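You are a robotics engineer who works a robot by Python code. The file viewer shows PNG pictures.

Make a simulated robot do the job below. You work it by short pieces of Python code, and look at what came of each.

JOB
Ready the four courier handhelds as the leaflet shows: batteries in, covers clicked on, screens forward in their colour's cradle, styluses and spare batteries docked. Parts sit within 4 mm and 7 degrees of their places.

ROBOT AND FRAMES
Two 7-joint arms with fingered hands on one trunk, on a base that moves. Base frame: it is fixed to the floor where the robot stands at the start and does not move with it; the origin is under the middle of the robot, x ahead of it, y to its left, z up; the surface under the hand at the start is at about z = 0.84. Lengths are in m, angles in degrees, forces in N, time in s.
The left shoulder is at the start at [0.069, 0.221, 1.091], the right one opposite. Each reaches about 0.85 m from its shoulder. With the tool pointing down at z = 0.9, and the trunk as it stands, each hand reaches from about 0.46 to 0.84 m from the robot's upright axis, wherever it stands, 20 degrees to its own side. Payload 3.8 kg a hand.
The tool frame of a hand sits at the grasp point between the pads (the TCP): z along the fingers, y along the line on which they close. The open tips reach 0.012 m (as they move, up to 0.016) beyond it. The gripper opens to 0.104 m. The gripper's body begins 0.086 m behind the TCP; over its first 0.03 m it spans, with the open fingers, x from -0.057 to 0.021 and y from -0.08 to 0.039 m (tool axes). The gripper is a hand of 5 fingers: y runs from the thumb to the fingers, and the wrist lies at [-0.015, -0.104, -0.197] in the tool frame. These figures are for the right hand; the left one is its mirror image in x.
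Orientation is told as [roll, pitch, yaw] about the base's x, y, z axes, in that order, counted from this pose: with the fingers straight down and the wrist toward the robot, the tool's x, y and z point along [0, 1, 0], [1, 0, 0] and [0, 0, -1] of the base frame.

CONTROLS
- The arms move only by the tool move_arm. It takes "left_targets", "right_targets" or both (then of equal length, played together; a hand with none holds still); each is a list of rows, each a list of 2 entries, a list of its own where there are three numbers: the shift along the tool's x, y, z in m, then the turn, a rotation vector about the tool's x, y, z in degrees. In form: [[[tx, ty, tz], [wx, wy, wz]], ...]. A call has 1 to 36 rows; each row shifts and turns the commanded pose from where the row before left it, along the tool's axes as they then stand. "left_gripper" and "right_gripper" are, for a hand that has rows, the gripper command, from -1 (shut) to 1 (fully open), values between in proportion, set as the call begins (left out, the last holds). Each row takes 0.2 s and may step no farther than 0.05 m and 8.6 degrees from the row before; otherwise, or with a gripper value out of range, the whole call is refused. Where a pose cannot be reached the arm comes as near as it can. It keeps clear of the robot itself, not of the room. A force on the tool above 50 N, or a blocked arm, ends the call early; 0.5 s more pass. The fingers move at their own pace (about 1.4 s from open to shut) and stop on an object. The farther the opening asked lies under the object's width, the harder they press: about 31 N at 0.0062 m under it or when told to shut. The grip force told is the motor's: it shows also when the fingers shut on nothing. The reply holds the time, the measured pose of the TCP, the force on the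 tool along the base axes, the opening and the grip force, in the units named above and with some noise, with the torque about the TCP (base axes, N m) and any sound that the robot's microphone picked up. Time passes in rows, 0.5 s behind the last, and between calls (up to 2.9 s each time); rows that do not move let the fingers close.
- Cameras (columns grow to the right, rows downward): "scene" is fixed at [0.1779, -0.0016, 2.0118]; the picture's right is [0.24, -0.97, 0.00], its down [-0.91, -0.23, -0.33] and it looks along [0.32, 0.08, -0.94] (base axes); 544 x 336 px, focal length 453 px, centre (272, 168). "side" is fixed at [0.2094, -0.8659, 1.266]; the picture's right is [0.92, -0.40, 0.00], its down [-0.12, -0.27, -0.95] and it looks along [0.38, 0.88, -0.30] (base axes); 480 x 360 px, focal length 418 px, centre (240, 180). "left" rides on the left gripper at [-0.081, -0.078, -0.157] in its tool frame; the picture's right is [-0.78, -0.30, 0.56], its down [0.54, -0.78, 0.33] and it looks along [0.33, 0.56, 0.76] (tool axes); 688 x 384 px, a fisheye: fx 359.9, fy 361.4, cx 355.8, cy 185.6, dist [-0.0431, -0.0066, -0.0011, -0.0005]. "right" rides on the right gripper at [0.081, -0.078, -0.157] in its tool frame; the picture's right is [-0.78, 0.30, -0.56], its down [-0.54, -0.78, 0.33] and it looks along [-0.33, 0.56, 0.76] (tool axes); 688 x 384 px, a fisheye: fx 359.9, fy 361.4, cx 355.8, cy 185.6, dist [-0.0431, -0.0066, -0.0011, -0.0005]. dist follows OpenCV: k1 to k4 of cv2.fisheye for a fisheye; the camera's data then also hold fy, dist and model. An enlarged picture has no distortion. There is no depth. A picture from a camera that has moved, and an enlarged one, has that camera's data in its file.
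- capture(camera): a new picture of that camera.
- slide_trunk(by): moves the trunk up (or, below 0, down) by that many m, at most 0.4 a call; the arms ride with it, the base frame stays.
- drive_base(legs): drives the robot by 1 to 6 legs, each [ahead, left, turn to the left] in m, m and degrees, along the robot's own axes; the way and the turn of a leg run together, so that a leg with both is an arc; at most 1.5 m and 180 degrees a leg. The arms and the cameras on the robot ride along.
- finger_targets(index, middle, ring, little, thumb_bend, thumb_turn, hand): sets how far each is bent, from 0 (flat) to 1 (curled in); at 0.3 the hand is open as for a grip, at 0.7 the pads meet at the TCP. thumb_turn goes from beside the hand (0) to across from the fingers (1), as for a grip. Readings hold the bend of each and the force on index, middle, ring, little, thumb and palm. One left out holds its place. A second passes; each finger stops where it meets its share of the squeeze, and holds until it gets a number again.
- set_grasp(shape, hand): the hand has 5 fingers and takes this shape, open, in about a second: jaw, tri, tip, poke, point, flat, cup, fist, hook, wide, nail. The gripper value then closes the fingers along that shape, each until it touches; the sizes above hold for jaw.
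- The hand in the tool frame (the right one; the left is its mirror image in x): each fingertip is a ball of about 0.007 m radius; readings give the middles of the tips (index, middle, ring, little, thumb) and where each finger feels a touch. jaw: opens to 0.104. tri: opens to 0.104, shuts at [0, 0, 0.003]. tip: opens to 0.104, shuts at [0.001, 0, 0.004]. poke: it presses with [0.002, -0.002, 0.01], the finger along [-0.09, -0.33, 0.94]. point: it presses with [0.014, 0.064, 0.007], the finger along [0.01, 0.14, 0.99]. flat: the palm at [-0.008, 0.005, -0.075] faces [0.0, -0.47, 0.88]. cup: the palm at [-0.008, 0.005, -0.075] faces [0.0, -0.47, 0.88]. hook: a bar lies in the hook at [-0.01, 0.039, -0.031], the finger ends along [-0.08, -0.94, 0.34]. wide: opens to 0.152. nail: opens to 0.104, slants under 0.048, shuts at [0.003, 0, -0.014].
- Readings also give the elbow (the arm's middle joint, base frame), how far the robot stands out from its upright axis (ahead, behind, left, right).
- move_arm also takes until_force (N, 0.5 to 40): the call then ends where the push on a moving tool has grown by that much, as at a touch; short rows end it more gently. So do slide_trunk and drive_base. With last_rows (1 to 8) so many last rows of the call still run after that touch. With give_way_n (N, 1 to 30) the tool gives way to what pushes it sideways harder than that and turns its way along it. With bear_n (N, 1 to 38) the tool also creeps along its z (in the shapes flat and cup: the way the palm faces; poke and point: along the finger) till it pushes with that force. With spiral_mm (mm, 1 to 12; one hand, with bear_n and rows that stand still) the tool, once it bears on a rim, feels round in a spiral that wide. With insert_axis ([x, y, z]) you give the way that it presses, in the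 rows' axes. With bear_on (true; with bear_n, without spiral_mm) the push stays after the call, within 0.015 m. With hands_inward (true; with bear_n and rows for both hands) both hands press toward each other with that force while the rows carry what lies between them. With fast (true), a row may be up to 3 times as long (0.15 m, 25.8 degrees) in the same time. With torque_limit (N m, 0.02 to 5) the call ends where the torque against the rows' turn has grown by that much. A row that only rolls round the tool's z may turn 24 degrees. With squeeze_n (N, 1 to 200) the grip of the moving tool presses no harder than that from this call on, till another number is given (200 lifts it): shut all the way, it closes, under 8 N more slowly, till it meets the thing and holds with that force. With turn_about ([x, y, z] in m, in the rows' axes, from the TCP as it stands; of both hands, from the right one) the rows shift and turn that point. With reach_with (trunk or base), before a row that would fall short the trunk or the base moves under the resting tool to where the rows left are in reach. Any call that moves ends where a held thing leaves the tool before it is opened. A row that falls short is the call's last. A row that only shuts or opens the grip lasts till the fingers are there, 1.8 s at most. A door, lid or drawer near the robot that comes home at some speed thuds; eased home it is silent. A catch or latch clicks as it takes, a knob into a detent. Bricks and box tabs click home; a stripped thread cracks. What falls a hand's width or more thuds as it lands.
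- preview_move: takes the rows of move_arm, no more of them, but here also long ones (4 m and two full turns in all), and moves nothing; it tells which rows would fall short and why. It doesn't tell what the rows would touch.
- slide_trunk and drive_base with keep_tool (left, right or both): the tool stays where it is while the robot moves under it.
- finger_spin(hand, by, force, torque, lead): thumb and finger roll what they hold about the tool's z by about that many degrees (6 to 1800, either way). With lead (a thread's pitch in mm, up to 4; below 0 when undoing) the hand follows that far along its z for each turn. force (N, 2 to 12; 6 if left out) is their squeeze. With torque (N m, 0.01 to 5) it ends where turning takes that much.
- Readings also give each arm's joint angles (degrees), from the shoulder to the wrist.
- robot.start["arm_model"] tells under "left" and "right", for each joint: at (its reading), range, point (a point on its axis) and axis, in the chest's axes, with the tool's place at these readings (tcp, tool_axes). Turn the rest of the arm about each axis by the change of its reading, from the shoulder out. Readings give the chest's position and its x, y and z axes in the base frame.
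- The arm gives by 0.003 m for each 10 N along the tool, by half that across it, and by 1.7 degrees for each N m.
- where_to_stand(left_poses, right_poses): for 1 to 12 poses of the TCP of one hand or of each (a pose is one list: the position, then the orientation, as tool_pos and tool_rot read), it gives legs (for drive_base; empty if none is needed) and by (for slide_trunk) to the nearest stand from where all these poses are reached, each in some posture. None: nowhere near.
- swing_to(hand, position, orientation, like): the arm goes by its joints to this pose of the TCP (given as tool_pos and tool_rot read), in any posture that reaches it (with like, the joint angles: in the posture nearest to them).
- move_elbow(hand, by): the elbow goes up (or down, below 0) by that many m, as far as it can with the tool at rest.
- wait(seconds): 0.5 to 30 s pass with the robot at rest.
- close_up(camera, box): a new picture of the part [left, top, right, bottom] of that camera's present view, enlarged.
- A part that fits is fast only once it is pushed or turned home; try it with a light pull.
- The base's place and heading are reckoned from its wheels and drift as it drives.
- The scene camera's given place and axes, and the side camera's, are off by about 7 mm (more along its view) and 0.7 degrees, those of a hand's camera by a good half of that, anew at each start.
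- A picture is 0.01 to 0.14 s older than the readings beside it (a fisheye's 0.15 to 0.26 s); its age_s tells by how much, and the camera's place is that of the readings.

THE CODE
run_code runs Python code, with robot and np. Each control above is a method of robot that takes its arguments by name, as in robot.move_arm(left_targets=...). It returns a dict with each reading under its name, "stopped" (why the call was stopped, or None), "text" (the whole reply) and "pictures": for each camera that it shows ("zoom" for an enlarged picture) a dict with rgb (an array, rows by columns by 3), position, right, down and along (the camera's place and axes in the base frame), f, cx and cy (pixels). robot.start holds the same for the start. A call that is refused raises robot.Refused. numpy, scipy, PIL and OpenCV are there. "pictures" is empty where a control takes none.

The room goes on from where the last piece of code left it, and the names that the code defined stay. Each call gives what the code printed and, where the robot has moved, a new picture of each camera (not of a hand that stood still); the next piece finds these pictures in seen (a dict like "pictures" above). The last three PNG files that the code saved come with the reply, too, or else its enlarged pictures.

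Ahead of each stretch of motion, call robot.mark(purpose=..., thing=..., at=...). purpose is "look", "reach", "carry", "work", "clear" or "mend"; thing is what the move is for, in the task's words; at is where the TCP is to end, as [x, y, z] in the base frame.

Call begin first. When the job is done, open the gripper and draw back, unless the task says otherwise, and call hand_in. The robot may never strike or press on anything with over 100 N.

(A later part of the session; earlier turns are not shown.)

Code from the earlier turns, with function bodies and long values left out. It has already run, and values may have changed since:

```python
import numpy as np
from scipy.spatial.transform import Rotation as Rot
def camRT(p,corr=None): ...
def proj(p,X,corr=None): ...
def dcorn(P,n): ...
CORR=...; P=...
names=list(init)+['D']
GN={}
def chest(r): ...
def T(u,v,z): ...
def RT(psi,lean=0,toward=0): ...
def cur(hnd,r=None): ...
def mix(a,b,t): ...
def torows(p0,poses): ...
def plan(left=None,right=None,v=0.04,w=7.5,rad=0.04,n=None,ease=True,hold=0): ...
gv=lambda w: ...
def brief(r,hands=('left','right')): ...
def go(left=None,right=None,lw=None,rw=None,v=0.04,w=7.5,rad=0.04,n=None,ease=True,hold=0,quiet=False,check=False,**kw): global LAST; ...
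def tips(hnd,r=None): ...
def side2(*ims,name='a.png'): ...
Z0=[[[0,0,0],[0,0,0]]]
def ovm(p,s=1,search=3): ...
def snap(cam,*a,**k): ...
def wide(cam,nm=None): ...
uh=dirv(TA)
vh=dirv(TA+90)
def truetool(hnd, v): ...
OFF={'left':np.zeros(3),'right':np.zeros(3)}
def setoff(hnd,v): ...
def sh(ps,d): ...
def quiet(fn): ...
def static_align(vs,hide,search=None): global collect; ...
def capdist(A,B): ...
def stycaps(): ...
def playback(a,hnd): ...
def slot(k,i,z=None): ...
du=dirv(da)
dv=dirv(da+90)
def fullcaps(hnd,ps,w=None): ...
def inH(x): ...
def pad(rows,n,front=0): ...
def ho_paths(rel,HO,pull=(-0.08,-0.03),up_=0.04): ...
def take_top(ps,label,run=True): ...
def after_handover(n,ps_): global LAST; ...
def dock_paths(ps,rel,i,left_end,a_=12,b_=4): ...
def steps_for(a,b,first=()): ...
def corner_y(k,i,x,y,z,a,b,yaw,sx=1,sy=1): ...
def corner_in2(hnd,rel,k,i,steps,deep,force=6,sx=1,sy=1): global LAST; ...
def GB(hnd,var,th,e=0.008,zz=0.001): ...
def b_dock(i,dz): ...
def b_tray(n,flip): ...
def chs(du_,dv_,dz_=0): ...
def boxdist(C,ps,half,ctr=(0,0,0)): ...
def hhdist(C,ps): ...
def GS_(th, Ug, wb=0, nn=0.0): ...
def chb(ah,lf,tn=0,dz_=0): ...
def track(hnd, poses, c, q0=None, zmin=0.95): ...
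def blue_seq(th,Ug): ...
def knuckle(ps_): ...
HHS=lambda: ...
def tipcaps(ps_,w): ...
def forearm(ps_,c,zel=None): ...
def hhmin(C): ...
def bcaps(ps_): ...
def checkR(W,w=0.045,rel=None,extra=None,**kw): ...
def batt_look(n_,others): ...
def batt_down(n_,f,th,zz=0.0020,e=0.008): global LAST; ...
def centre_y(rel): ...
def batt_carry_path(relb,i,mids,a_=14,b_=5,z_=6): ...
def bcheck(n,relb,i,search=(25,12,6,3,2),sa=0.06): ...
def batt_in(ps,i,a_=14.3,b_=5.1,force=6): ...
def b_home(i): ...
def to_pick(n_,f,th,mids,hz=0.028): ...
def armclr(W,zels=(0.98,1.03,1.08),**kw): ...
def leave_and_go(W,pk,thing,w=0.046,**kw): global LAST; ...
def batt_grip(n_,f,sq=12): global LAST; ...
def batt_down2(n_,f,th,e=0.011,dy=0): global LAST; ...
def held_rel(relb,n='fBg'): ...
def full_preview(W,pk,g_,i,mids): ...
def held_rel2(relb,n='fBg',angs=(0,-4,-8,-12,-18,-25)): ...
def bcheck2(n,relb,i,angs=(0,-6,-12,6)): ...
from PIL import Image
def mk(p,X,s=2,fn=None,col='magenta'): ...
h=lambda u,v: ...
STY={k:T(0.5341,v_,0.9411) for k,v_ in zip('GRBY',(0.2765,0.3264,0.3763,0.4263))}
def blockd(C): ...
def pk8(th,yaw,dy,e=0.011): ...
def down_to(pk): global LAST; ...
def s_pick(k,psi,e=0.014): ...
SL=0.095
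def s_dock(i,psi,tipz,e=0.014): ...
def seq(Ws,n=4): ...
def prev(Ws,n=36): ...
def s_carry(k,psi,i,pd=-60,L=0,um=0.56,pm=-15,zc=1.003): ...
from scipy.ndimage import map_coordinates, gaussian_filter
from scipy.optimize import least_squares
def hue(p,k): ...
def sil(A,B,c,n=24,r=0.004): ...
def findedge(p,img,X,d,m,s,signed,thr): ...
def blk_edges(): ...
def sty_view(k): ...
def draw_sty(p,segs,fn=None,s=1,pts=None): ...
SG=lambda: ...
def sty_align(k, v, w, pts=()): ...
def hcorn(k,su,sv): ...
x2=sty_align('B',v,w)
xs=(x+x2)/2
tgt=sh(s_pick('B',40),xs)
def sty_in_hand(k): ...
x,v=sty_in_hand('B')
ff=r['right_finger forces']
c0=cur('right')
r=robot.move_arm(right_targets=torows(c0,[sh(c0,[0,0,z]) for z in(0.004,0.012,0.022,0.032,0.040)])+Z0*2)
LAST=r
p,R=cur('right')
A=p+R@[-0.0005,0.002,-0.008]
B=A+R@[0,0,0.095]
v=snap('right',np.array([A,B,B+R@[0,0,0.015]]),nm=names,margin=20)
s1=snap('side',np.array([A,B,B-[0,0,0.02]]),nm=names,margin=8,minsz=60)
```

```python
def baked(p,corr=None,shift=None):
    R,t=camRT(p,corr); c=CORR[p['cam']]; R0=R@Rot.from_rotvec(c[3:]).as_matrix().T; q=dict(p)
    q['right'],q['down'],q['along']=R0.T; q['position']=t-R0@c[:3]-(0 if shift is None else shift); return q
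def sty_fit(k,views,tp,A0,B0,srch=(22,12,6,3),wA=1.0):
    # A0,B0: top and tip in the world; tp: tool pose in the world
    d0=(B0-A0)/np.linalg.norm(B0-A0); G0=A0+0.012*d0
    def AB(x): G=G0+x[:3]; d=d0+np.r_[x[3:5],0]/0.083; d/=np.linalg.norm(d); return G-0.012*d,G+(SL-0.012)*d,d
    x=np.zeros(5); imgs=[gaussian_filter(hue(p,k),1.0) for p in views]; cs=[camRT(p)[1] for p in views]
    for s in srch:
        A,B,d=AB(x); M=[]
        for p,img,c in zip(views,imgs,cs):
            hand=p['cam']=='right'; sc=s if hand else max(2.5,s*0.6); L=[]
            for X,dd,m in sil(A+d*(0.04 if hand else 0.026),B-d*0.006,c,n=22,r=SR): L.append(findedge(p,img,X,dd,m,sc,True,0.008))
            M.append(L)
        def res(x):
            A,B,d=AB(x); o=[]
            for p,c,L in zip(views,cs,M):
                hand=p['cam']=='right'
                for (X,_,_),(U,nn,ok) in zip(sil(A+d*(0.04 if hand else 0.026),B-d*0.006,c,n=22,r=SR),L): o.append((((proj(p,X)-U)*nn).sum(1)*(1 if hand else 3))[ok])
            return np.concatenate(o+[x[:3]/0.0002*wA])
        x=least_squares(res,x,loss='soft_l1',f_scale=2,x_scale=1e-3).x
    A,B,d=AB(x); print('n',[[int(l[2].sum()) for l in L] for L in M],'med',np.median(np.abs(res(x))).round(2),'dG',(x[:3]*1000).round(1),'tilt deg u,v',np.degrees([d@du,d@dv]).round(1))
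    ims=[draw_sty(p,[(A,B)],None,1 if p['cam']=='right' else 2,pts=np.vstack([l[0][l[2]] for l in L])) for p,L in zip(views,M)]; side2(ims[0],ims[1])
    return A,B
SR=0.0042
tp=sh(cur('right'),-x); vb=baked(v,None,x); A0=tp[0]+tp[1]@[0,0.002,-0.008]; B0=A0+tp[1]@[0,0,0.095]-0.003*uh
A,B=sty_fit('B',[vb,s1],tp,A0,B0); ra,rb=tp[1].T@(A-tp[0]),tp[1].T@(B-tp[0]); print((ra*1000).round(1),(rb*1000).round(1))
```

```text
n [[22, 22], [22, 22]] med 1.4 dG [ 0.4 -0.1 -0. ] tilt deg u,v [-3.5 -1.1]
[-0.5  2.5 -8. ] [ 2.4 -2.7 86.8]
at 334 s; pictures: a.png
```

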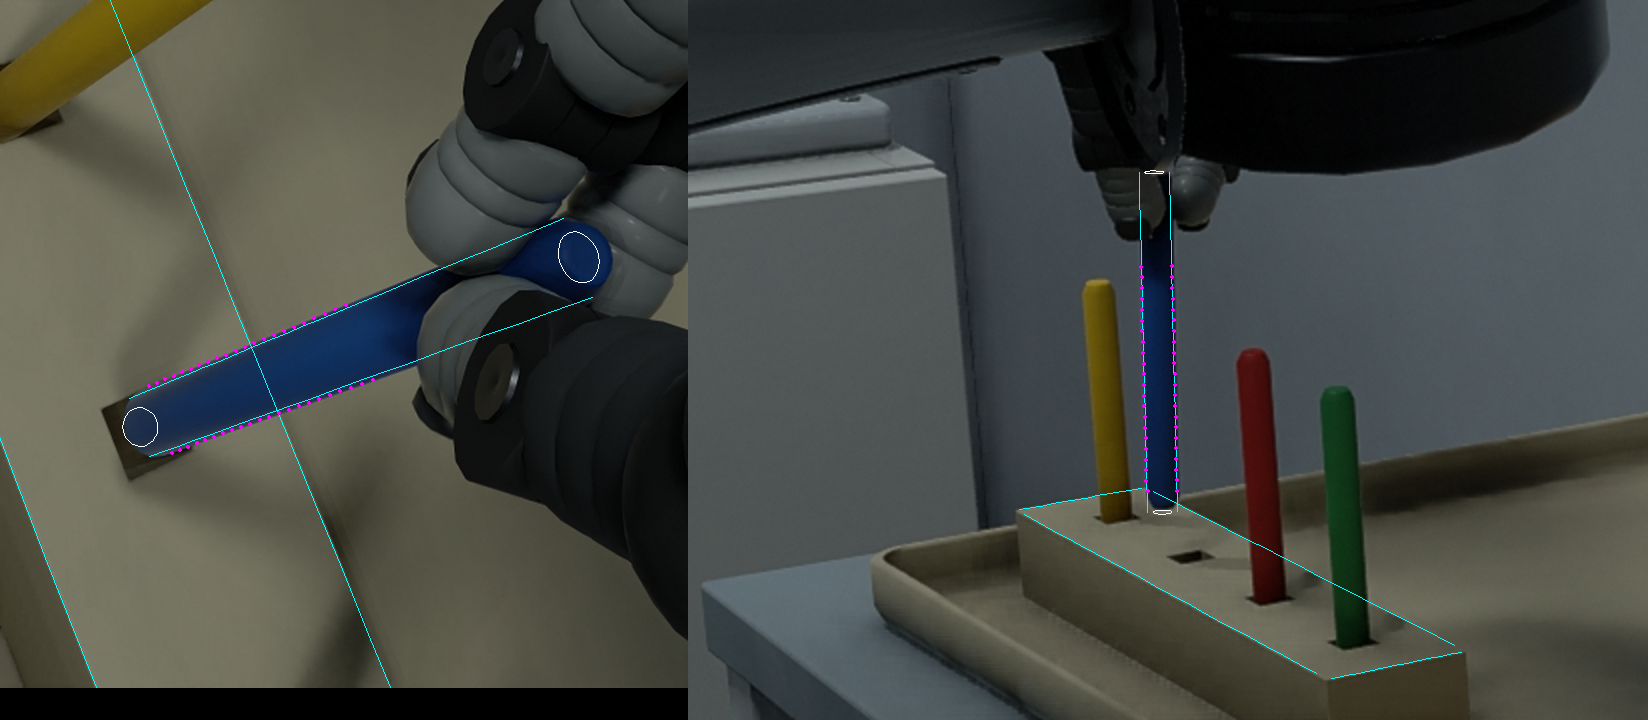

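```python
SR=0.0044
def s_tool(ra,rb,tip,psi,tilt=(0,0)):
    R=RT(psi); d=R@(rb-ra); d/=np.linalg.norm(d); t=np.array([0,0,-1.])+np.radians(tilt[0])*du+np.radians(tilt[1])*dv; t/=np.linalg.norm(t)
    ax=np.cross(d,t); R=Rot.from_rotvec(ax).as_matrix()@R; return tip-R@rb,R
def dockcaps():
    C=[]
    for i in range(4): c=slot('b',i); C+=[(c+s*0.0115*dv,c+s*0.0115*dv+[0,0,0.0205],0.009) for s in(-1,0,1)]
    for i in SD: C.append((slot('s',i),slot('s',i)+[0,0,0.063],0.0045))
    return C
SD=[]
def checkS(W,ra=None,rb=None,w=0.002,**kw):
    a=plan(None,W,**kw); L=playback(a,'right'); rows=[]; c=chest(LAST)
    for x_ in L:
        rod=[(x_[0]+x_[1]@ra,x_[0]+x_[1]@rb,0.0045)] if ra is not None else []; C=fullcaps('right',x_,w)+rod; fa=forearm(x_,c,zel=1.09)
        rows.append((1000*hhmin(C),1000*hhmin(fa[0]) if fa else -99,fa[1] if fa else -99,1000*capdist(C,stycaps()) if len(STY) else 999,1000*capdist(C,dockcaps()),1000*(rod[0][1][2]-0.8815) if rod else 0))
    rows=np.array(rows).round().astype(int)
    for k,nm_ in enumerate(('hand-hh','arm-hh','margin','sty','docked','tipz')): print(nm_,rows[:,k].tolist())
    t=robot.preview_move(right_targets=a['right_targets'][:36])['text'].split('\n')[0]; print(len(L)-1,t[:250]); return 'every row' in t
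c0=cur('right'); hole=slot('s',3); off=np.array([0.002,0,-0.001])
W=[(T(0.575,0.35,0.98),RT(38)),(T(0.59,0.14,0.988),RT(24)),(T(0.565,-0.03,1.005),RT(8)),(T(0.515,-0.17,1.012),RT(-16)),s_tool(ra,rb,hole+0.07*dv+[0,0,0.043],-48),s_tool(ra,rb,hole+0.004*dv+[0,0,0.042]-off,-58),s_tool(ra,rb,hole+[0,0,0.022]-off,-60),s_tool(ra,rb,hole+[0,0,0.007]-off,-60)]
ok=checkS(W,ra,rb,rad=0.03,v=0.04)
```

```text
hand-hh [413, 402, 375, 345, 316, 288, 260, 229, 191, 155, 120, 88, 62, 34, 19, 26, 32, 32, 33, 33, 34, 35, 36, 30, 28]
arm-hh [154, 152, 143, 138, 141, 151, 165, 182, 181, 188, 193, 195, 200, 204, 212, 220, 224, 223, 221, 217, 213, 208, 202, 183, 172]
margin [29, 30, 33, 37, 37, 37, 37, 35, 32, 30, 28, 27, 26, 24, 23, 23, 24, 27, 30, 31, 31, 31, 32, 32, 25]
sty [32, 35, 30, 38, 36, 58, 89, 122, 155, 190, 226, 262, 299, 324, 347, 372, 397, 421, 447, 476, 506, 540, 576, 585, 581]
docked [439, 430, 409, 383, 357, 329, 296, 265, 232, 194, 157, 120, 83, 47, 16, 9, 23, 10, 22, 10, 17, 9, 11, 13, 14]
tipz [6, 8, 12, 13, 15, 16, 18, 19, 22, 26, 30, 34, 37, 39, 41, 42, 43, 43, 43, 43, 43, 43, 42, 21, 8]
24 every row is in reach
at 334 s; pictures: scene, side
```

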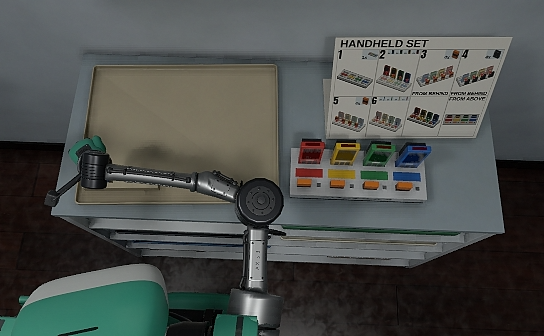

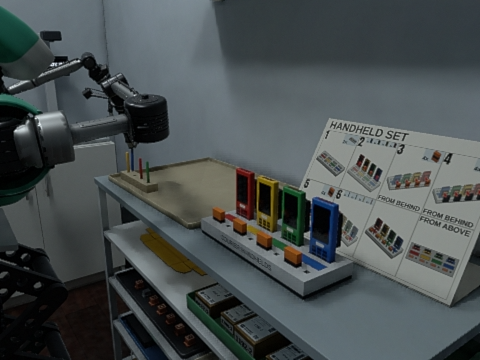

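```python
W=[(T(0.575,0.35,0.98),RT(38)),(T(0.585,0.14,0.992),RT(24)),(T(0.55,-0.03,1.012),RT(8)),(T(0.51,-0.16,1.016),RT(-16)),s_tool(ra,rb,hole+0.07*dv+[0,0,0.047],-48),s_tool(ra,rb,hole+0.002*dv+[0,0,0.045]-off,-58),s_tool(ra,rb,hole+[0,0,0.022]-off,-60),s_tool(ra,rb,hole+[0,0,0.007]-off,-60)]
def s_check(k,i,ra,rb):
    p,R=cur('right'); A=p+R@ra; B=p+R@rb; X=np.vstack([B,A+0.3*(B-A),dcorn(P,'s%d'%i),dcorn(P,'b%d'%i),dcorn(P,'p%d'%i)])
    w=wide('right',names); quiet(lambda:static_align([w],[]))
    v=snap('right',X,nm=names,margin=10); quiet(lambda:static_align([w,v],[])); setoff('right',v); tp=truetool('right',v); ovm(v).save('b.png')
    s1=snap('side',np.vstack([A+0.15*(B-A),B,dcorn(P,'s%d'%i)]),nm=names,margin=6,minsz=60); vb=baked(v,{'right':CORR['right']+GN[v['grp']]})
    A,B=sty_fit(k,[vb,s1],tp,tp[0]+tp[1]@ra,tp[0]+tp[1]@rb,wA=0.6); e=B-slot('s',i); print('tip from hole u,v,z mm',(np.array([e@du,e@dv,e[2]])*1000).round(1))
    return R.T@(A-p),R.T@(B-p),(vb,s1)
if checkS(W,ra,rb,rad=0.03,v=0.04):
    r=go(right=W,v=0.04,rad=0.03,hold=4); print(r.get('right_touch'),r['right_elbow'])
    qa,qb,vv=s_check('B',3,ra,rb)
```

```text
hand-hh [413, 401, 375, 345, 317, 289, 261, 228, 191, 155, 122, 93, 68, 40, 30, 36, 39, 38, 37, 37, 37, 38, 38, 30, 28]
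arm-hh [154, 152, 143, 138, 141, 152, 167, 185, 186, 195, 203, 206, 213, 216, 223, 229, 230, 228, 225, 221, 216, 211, 204, 183, 172]
margin [29, 30, 33, 37, 36, 36, 37, 34, 31, 28, 26, 25, 23, 22, 21, 21, 23, 22, 30, 31, 31, 31, 27, 32, 25]
sty [32, 35, 30, 37, 34, 57, 89, 122, 155, 190, 226, 262, 299, 330, 352, 375, 399, 424, 451, 480, 511, 545, 580, 585, 581]
docked [439, 430, 409, 383, 358, 329, 297, 265, 229, 191, 154, 117, 80, 45, 16, 14, 24, 14, 28, 14, 22, 13, 15, 14, 14]
tipz [6, 8, 12, 14, 17, 19, 21, 23, 27, 31, 36, 40, 44, 45, 46, 47, 48, 47, 47, 47, 47, 47, 44, 21, 8]
24 every row is in reach
t 339.4 stopped: None
  right [0.5891, -0.2942, 0.9708] [-1.7, -2.9, -45.7] F [-0.1, -0.7, 0.0] T [0.02, 0.02, -0.01] w 0.0006 g 8.5 ff [7.6, 10.0, 0.1, 0.0, 5.9, 0.1] q [92, 92, -69, 92, 57, -80, 56]
  >> right joints allow a turn about the tool's z of: [100.0, -110.0]
[[0.0032, 0.0058, 0.0042], [-0.0051, 0.0059, 0.0049], None, None, [0.0011, 0.0005, 0.0018]] [0.1815, -0.2532, 1.0995]
right offset mm [ 3.1 -0.1  0.3] deg [-0.08 -0.39  0.2 ]
n [[22, 22], [22, 22]] med 0.98 dG [ 1.9 -2.4 -0.1] tilt deg u,v [-2.   5.4]
tip from hole u,v,z mm [-1.9  4.2  3.1]
at 339 s; pictures: scene, right, side, b.png, a.png
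```

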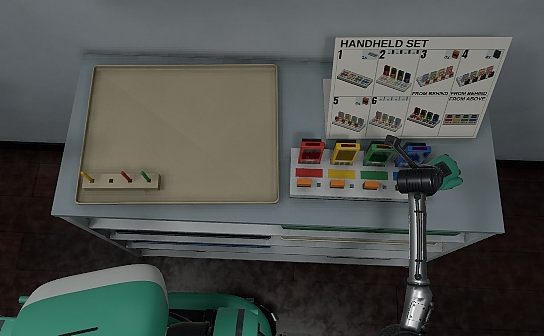

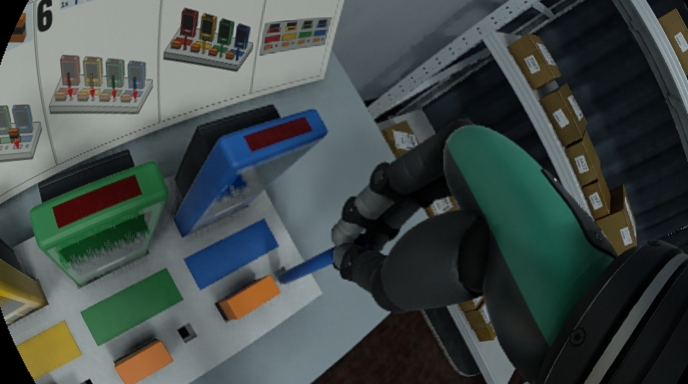

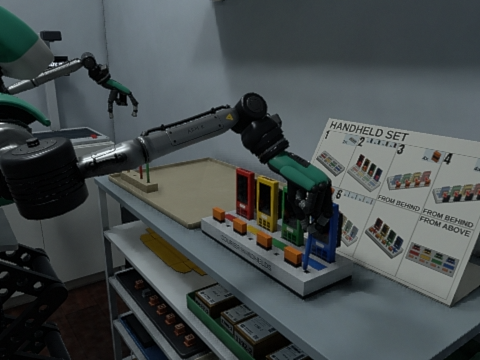

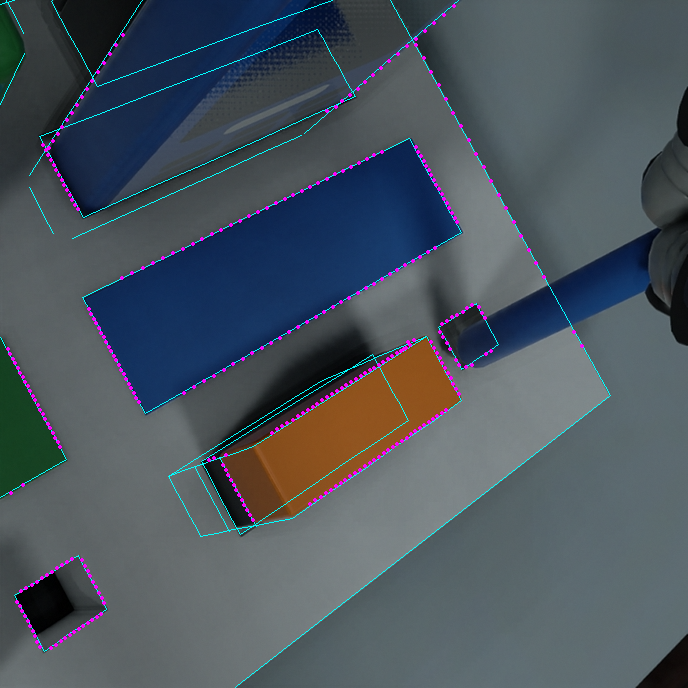

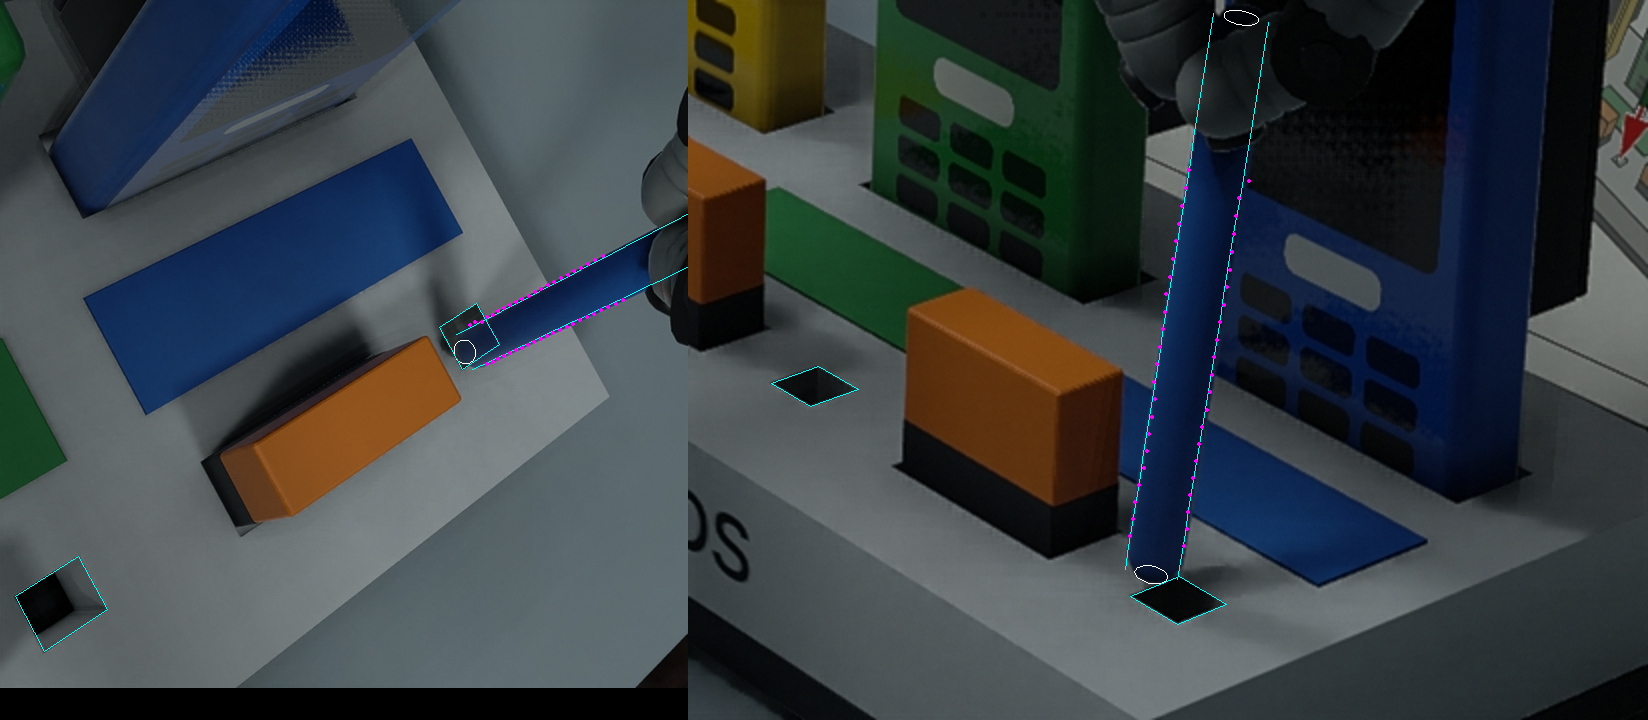

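```python
print(LAST['right_fingertips'])
def s_aim(qa,qb,i,z,psi=None,tilt=(0,0),d=(0,0)):
    p,R=cur('right'); dd=R@(qb-qa); dd/=np.linalg.norm(dd); t=np.array([0,0,-1.])+np.radians(tilt[0])*du+np.radians(tilt[1])*dv; t/=np.linalg.norm(t)
    R2=Rot.from_rotvec(np.cross(dd,t)).as_matrix()@R; return slot('s',i)+(d[0]*du+d[1]*dv)/1000+[0,0,z/1000]-R2@qb,R2
t1=s_aim(qa,qb,3,3.0); t2=s_aim(qa,qb,3,-28); print(1000*hhmin(fullcaps('right',sh(t2,OFF['right']),0.02)),forearm(t2,chest(LAST),1.09)[1])
c0=cur('right'); r=robot.move_arm(right_targets=torows(c0,[mix(c0,t1,0.55),t1])+Z0*3); LAST=r; brief(r,['right']); print(r.get('right_touch'),r['right_fingertips'])
ra,rb=qa-c0[1].T@OFF['right'],qb-c0[1].T@OFF['right']
qa,qb,vv=s_check('B',3,ra,rb)
```

```text
[[0.0087, 0.0064, 0.004], [-0.0094, 0.0059, 0.0042], [-0.0254, -0.0039, -0.0658], [-0.0368, -0.0061, -0.0711], [0.0029, -0.004, 0.0016]]
22.384531134904105 40.374729364628635
t 340.5 stopped: None
  right [0.5878, -0.2897, 0.9725] [-2.8, -8.3, -45.5] F [0.1, 0.8, -0.2] T [-0.02, 0.01, 0.03] w 0.0007 g 8.6 ff [7.6, 9.4, 0.0, 0.1, 5.3, 0.1] q [91, 94, -70, 98, 51, -78, 61]
  >> right joints allow a turn about the tool's z of: [60.0, -120.0]
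[[0.0045, 0.006, 0.0038], [-0.0053, 0.006, 0.0046], None, None, [0.0015, 0.0023, 0.003]] [[0.0086, 0.0071, 0.0038], [-0.0091, 0.0053, 0.0023], [-0.0254, -0.0039, -0.0658], [-0.0368, -0.0061, -0.0711], [0.0029, -0.004, 0.0016]]
right offset mm [ 3.9 -1.4 -2.7] deg [-0.02 -0.08  0.23]
n [[22, 22], [22, 22]] med 1.17 dG [ 0.2  0.4 -0. ] tilt deg u,v [-2.   1.2]
tip from hole u,v,z mm [-1.2  1.4  1.9]
at 341 s; pictures: scene, right, side, b.png, a.png
```

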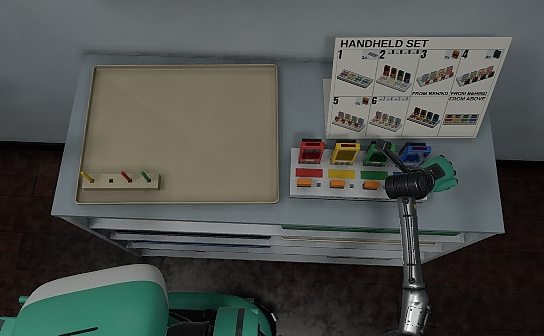

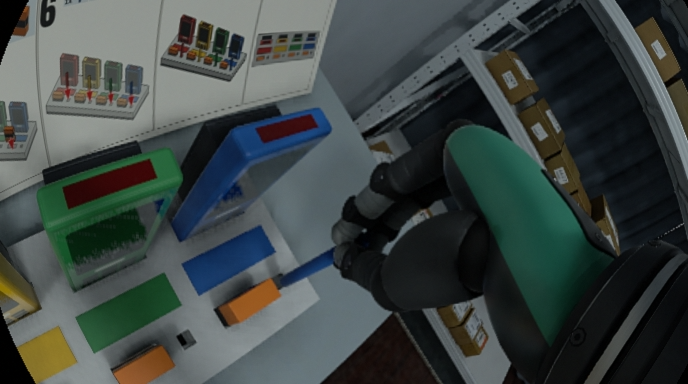

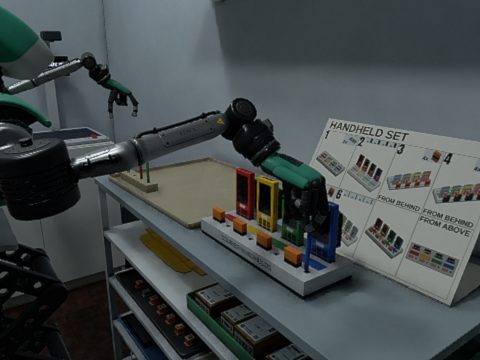

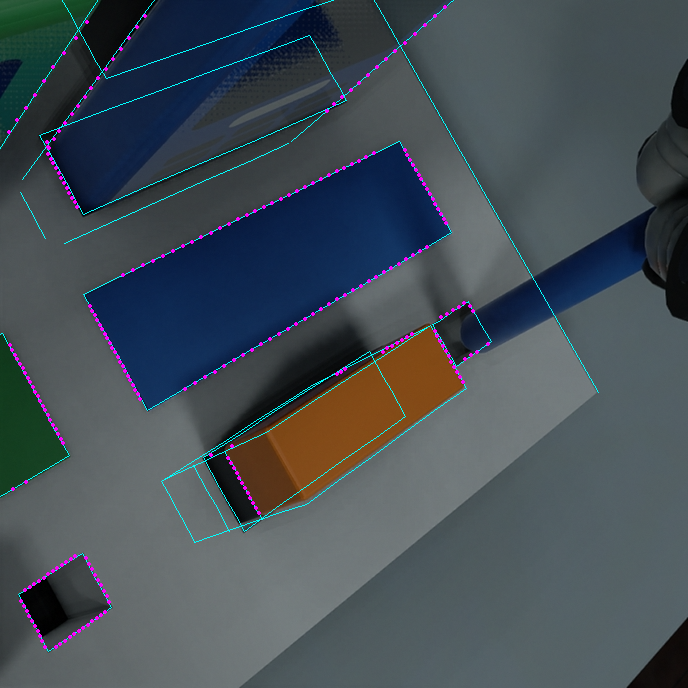

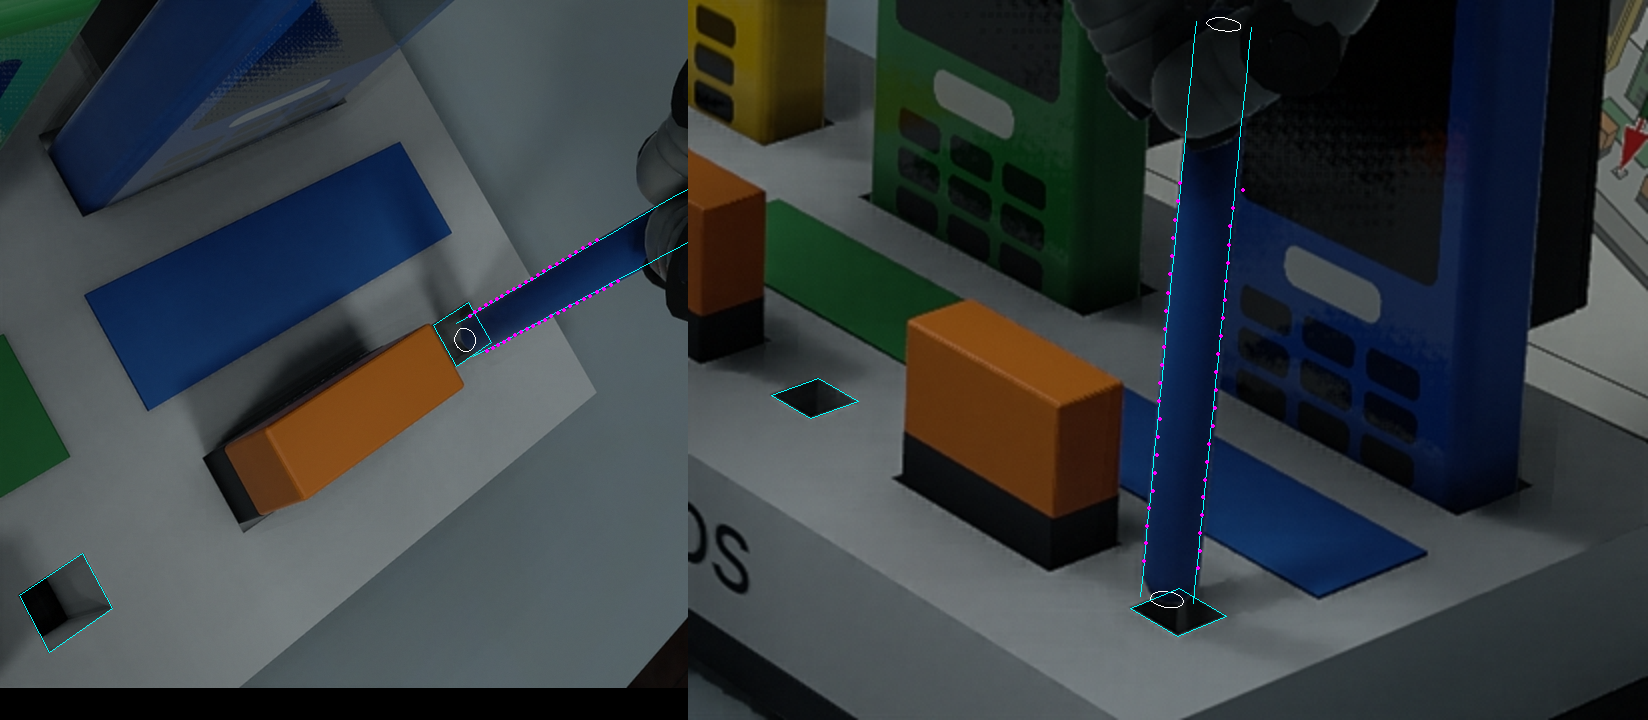

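```python
def s_in(qa,qb,i,z0,force=3.0,d=(0.3,-0.3)):
    global LAST
    c0=cur('right'); poses=[s_aim(qa,qb,i,z,d=(d[0]*f,d[1]*f)) for z,f in((z0,1),(0.5*z0-0.5,1),(-2,1),(-5.5,0.5),(-10,0),(-14.5,0),(-19,0),(-23,0),(-26,0),(-28.5,0),(-31,0),(-33,0))]
    r=robot.move_arm(right_targets=torows(c0,poses),until_force=force); LAST=r; brief(r,['right']); print(r.get('right_touch'),r['right_fingertips'])
    p,R=cur('right'); A,B=p+R@qa,p+R@qb; e=B-slot('s',i); print('tip',(np.array([e@du,e@dv,e[2]])*1000).round(1))
    s1=snap('side',np.vstack([A+[0,0,0.01],dcorn(P,'s%d'%i)]),nm=names,margin=6,minsz=60); v=snap('right',np.vstack([A,dcorn(P,'s%d'%i)]),nm=names,margin=25)
    side2(draw_sty(v,[]),draw_sty(s1,[(A,B)],None,2)); return e[2]
s_in(qa,qb,3,1.6)
```

```text
t 343.6 stopped: stopped in row 12 (right hand): the force on the tool changed by as much as was asked; the commanded pose now lies on the row's line, as far along as the tool got
  right [0.5858, -0.2898, 0.94] [-1.9, -10.4, -46.0] F [0.2, -0.9, 1.2] T [0.03, -0.03, 0.0] w 0.0 g 10.2 ff [8.6, 11.5, 0.0, 0.0, 7.2, 0.1] q [87, 96, -73, 101, 48, -72, 68]
  >> right joints allow a turn about the tool's z of: [120.0, -140.0] / stopped in row 12 (right hand): the force on the tool changed by as much as was asked; the commanded pose now lies on the row's line, as far along as the tool got
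[[0.0053, 0.0066, 0.0044], [-0.0035, 0.0073, 0.0046], None, None, [0.0007, 0.0018, 0.0023]] [[0.0093, 0.0059, 0.0038], [-0.009, 0.0038, 0.0032], [-0.0254, -0.0039, -0.0658], [-0.0368, -0.0061, -0.0711], [0.0016, -0.0033, 0.0002]]
tip [ -0.3  -0.3 -30.3]
at 344 s; pictures: scene, right, side, a.png
```

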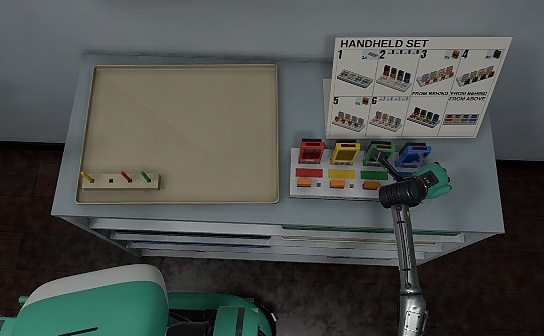

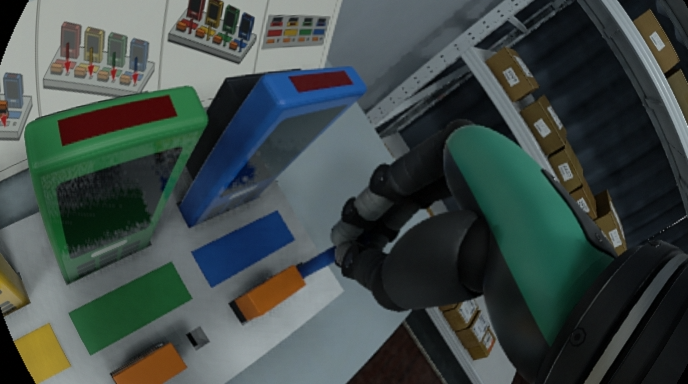

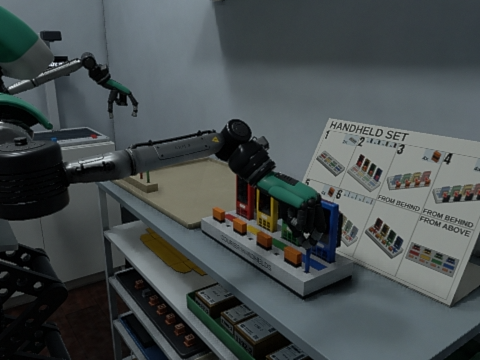

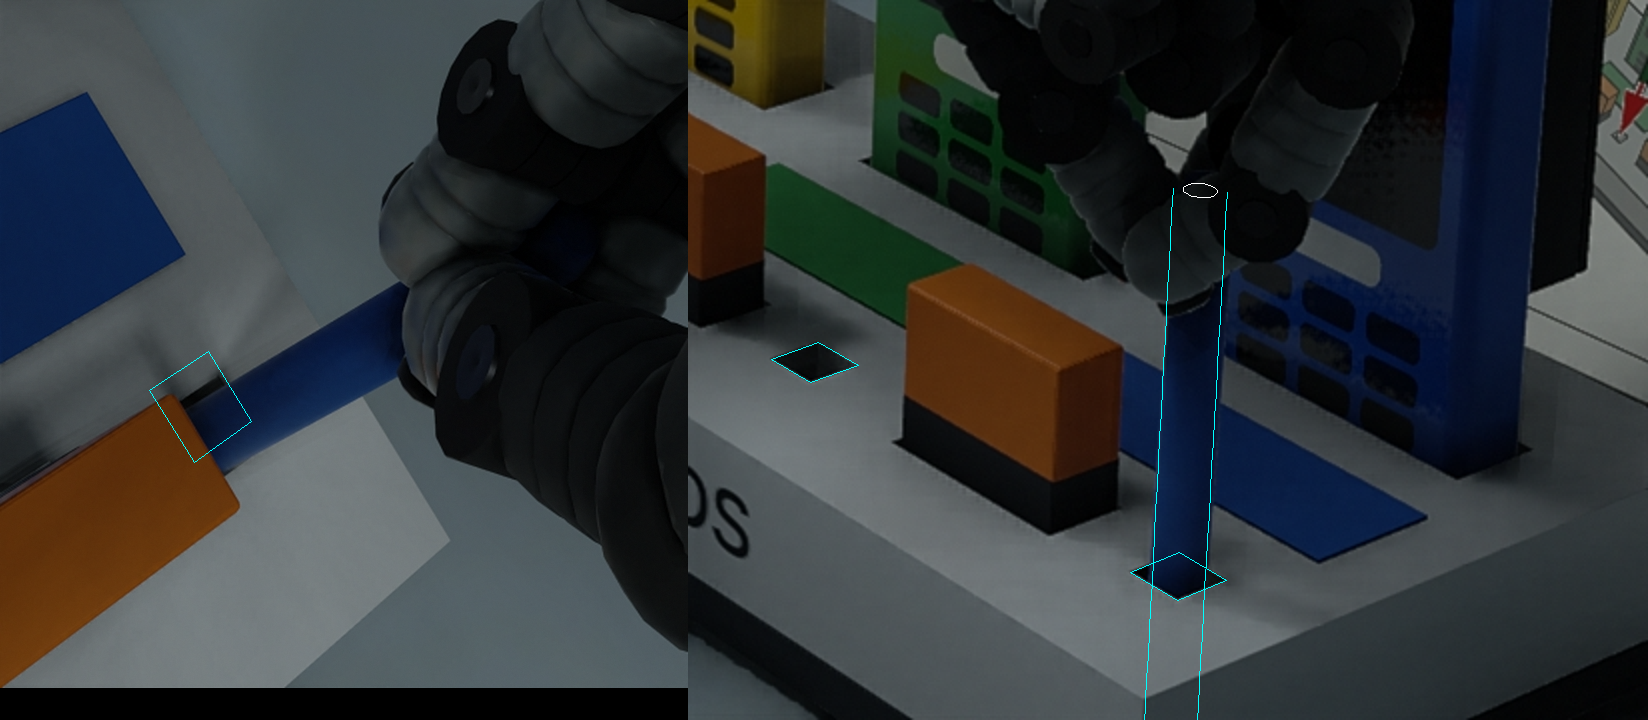

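```python
print(LAST['right_bend'])
robot.mark(purpose='clear',thing='docked blue stylus',at=(cur('right')[0]+[0,0,0.04]).tolist())
r=robot.finger_targets(index=0.61,thumb_bend=0.62,hand='right'); LAST=r; brief(r,['right']); print(r['right_bend'],r['right_fingertips'],r.get('right_touch'))
A=slot('s',3)+[0,0,0.067]; s1=snap('side',np.vstack([A+[0,0,0.01],dcorn(P,'s3')]),nm=names,margin=6,minsz=60); v=snap('right',np.vstack([A,dcorn(P,'s3')]),nm=names,margin=25)
side2(draw_sty(v,[]),draw_sty(s1,[(A,slot('s',3))],None,2))
```

```text
[0.7, 0.71, 1.0, 1.0, 0.72, 1.0]
t 344.9 stopped: None
  right [0.5866, -0.2905, 0.9385] [-1.9, -10.4, -46.0] F [0.3, -0.1, 0.8] T [-0.02, 0.02, 0.03] w 0.022 g 0.1 ff [0.1, 0.0, 0.0, 0.1, 0.0, 0.0] q [87, 96, -73, 101, 48, -72, 68]
[0.61, 0.71, 1.0, 1.0, 0.62, 1.0] [[0.0125, 0.0178, 0.0038], [-0.009, 0.0038, 0.0035], [-0.0254, -0.0039, -0.0658], [-0.0368, -0.0061, -0.0711], [0.0005, -0.0174, 0.0024]] None
at 345 s; pictures: scene, right, side, a.png
```

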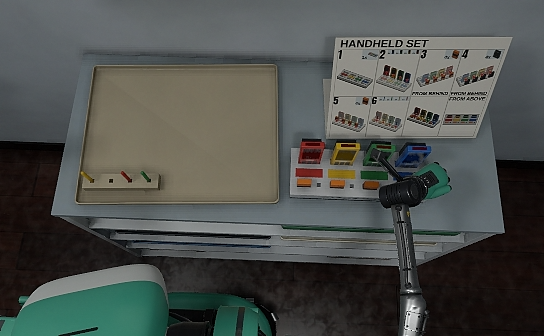

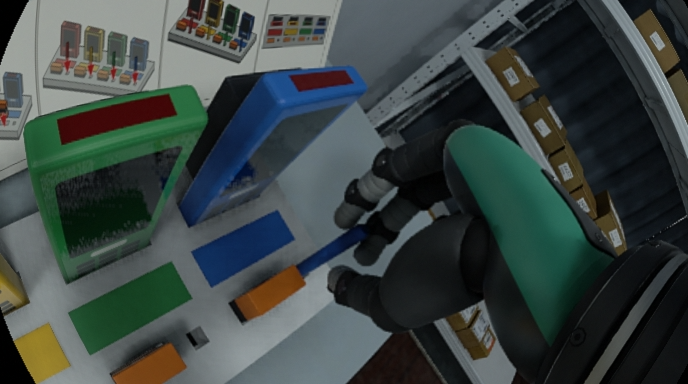

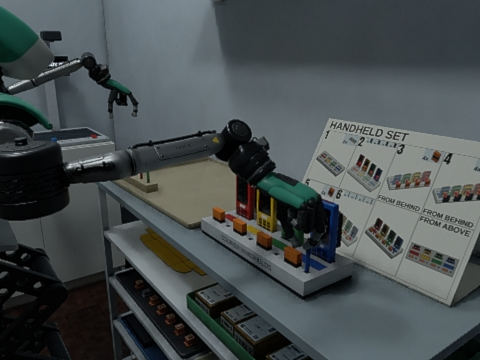

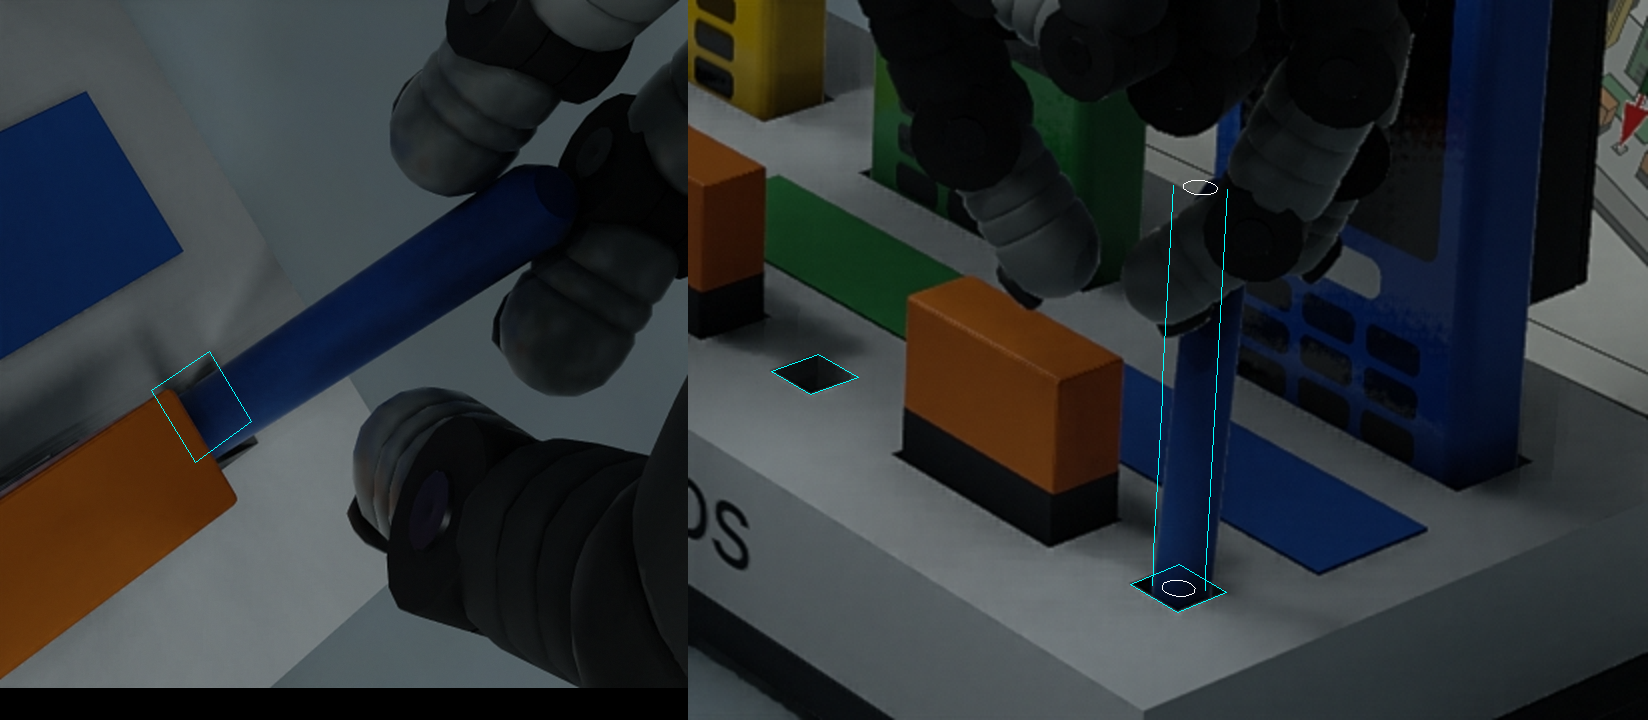

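```python
SD=[3]; RX=np.array([-0.0003,0.0005,0.004]); c0=cur('right')
pk=s_pick('G',35,0.015); hvr=sh(pk,np.array([0.0015,0.001,0.03]))
W=[sh(c0,np.array([0,0,0.02])+0.003*c0[1][:,1]),sh(c0,np.array([0,0,0.05])+0.01*vh),(T(0.495,-0.30,1.005),RT(-40)),(T(0.505,-0.16,1.005),RT(-16)),(T(0.545,-0.02,0.995),RT(6)),(T(0.56,0.15,0.985),RT(24)),sh(hvr,np.array([0,0,0.018])-0.012*vh),hvr]
ok=checkS(W,w=0.022,rad=0.03,v=0.045)
```

```text
hand-hh [25, 26, 28, 30, 32, 33, 32, 31, 28, 21, 36, 64, 101, 141, 183, 226, 267, 301, 321, 323]
arm-hh [144, 157, 186, 201, 213, 221, 224, 226, 224, 216, 209, 206, 206, 202, 201, 189, 169, 160, 148, 144]
margin [41, 38, 33, 32, 31, 31, 26, 22, 20, 19, 20, 21, 22, 23, 25, 28, 30, 32, 34, 35]
sty [547, 553, 540, 516, 495, 468, 434, 403, 373, 344, 315, 280, 236, 192, 149, 107, 65, 30, 18, 10]
docked [2, 8, 33, 58, 79, 81, 81, 81, 81, 79, 89, 113, 144, 180, 219, 256, 293, 331, 353, 352]
tipz [0, 0, 0, 0, 0, 0, 0, 0, 0, 0, 0, 0, 0, 0, 0, 0, 0, 0, 0, 0]
19 every row is in reach
at 345 s; pictures: scene, side
```

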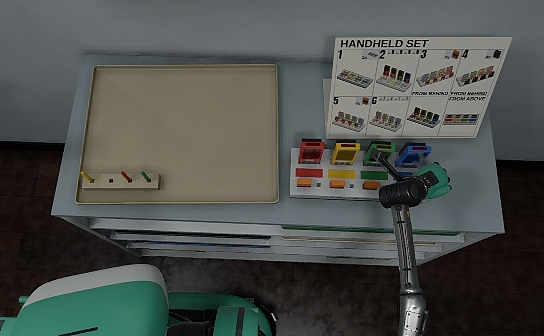

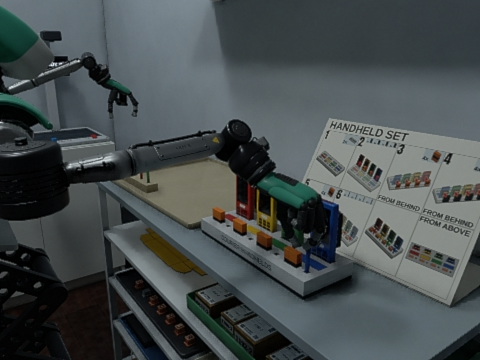

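```python
a=plan(None,W,rad=0.03,hold=3,v=0.045)['right_targets']
r=robot.move_arm(right_targets=a[:3]); LAST=r
if not r['stopped']:
    robot.mark(purpose='reach',thing='green stylus',at=pk[0].tolist())
    r=robot.move_arm(right_targets=a[3:],right_gripper=gv(0.022)); LAST=r; brief(r,['right']); print(r['right_fingertips'],r['right_shape'])
    x,v=sty_in_hand('G')
    A=slot('s',3)+[0,0,0.067]; s1=snap('side',np.vstack([A+[0,0,0.01],dcorn(P,'s3')]),nm=names,margin=6,minsz=60); s3=snap('scene',np.vstack([A,dcorn(P,'s3')]),nm=names,minsz=56)
    im1=draw_sty(s1,[(A,slot('s',3))],None,2); im2=draw_sty(s3,[(A,slot('s',3))],None,2); im=Image.new('RGB',(im1.width+im2.width,720)); im.paste(im1,(0,0)); im.paste(im2,(im1.width,0)); im.save('b.png')
else: brief(r,['right'])
```

```text
t 350.1 stopped: None
  right [0.4502, 0.3992, 0.9588] [-0.3, -0.1, 49.3] F [-0.3, 0.1, 0.1] T [0.0, 0.04, 0.0] w 0.0227 g 0.1 ff [0.1, 0.0, 0.1, 0.0, 0.0, 0.1] q [97, 24, -75, 110, 64, -78, 46]
  >> right joints allow a turn about the tool's z of: [150.0, -140.0]
[[0.0086, 0.0174, 0.0039], [-0.0088, 0.0177, 0.0036], [-0.024, -0.0073, -0.0558], [-0.0361, -0.0077, -0.0624], [0.0003, -0.019, 0.0032]] tri
shift mm [-0.72  0.53  2.42] deg [-0.07 -0.   -0.17] med 0.75 227
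top in tool mm [ 0.  -0.5 15.3]
at 350 s; pictures: scene, right, side, a.png
```

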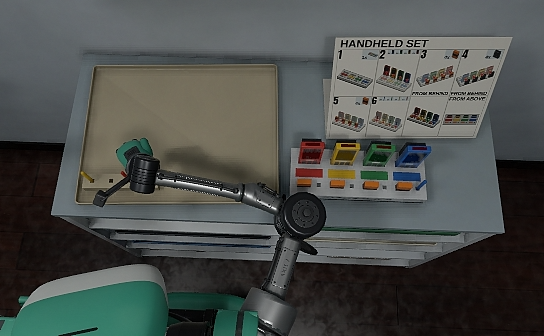

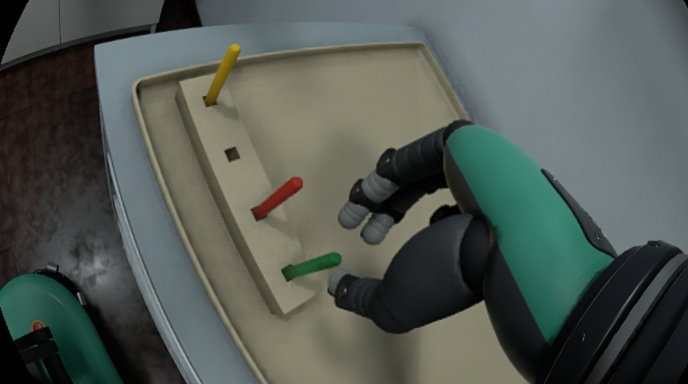

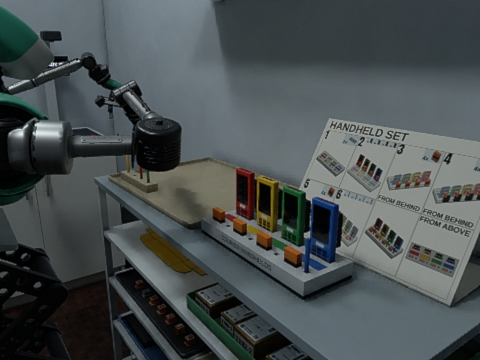

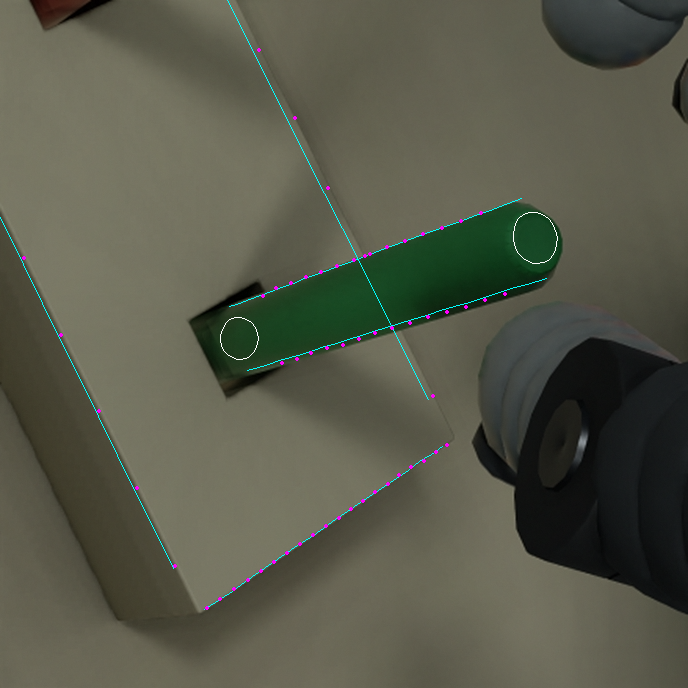

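```python
def s_grab(k,x,psi,sq=6):
    global LAST
    tgt=sh(s_pick(k,psi,0.0155),x); r=go(right=[tgt],n=3,hold=1); 
    if r['stopped']: return
    r=robot.move_arm(right_targets=Z0,right_gripper=-1,squeeze_n=sq); LAST=r; brief(r,['right'])
    if r['right_finger forces'][4]<1.5: r=robot.move_arm(right_targets=Z0*2); LAST=r; brief(r,['right'])
    print(r['right_fingertips'],r.get('right_touch'))
    return sty_in_hand(k)
x,v=s_grab('G',x,35)
```

```text
t 351.0 stopped: None
  right [0.4498, 0.4005, 0.9326] [-0.4, -0.1, 49.2] F [-0.1, 0.1, 0.2] T [0.01, 0.03, -0.02] w 0.0227 g 0.1 ff [0.0, 0.0, 0.0, 0.0, 0.0, 0.1] q [95, 25, -77, 111, 60, -76, 47]
  >> right joints allow a turn about the tool's z of: [150.0, -170.0]
t 352.7 stopped: None
  right [0.4498, 0.4006, 0.9331] [-0.2, -0.1, 49.1] F [0.3, -0.2, 0.1] T [-0.01, -0.01, 0.01] w 0.0001 g 6.1 ff [2.4, 3.8, 0.0, 0.0, 4.8, 0.0] q [95, 25, -77, 111, 60, -76, 47]
  >> right joints allow a turn about the tool's z of: [150.0, -170.0]
[[0.0079, 0.0037, 0.0039], [-0.009, 0.0063, 0.0048], [-0.0251, -0.0072, -0.0609], [-0.0357, -0.0083, -0.0654], [0.0007, -0.0094, 0.004]] [[0.0029, 0.0033, 0.004], [-0.0048, 0.0038, 0.0037], None, None, [-0.0018, -0.0033, 0.0031]]
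shift mm [-0.44  1.94  2.28] deg [-0.06  0.06 -0.31] med 0.84 209
top in tool mm [ -0.6   0.  -10.3]
at 353 s; pictures: scene, right, side, a.png
```

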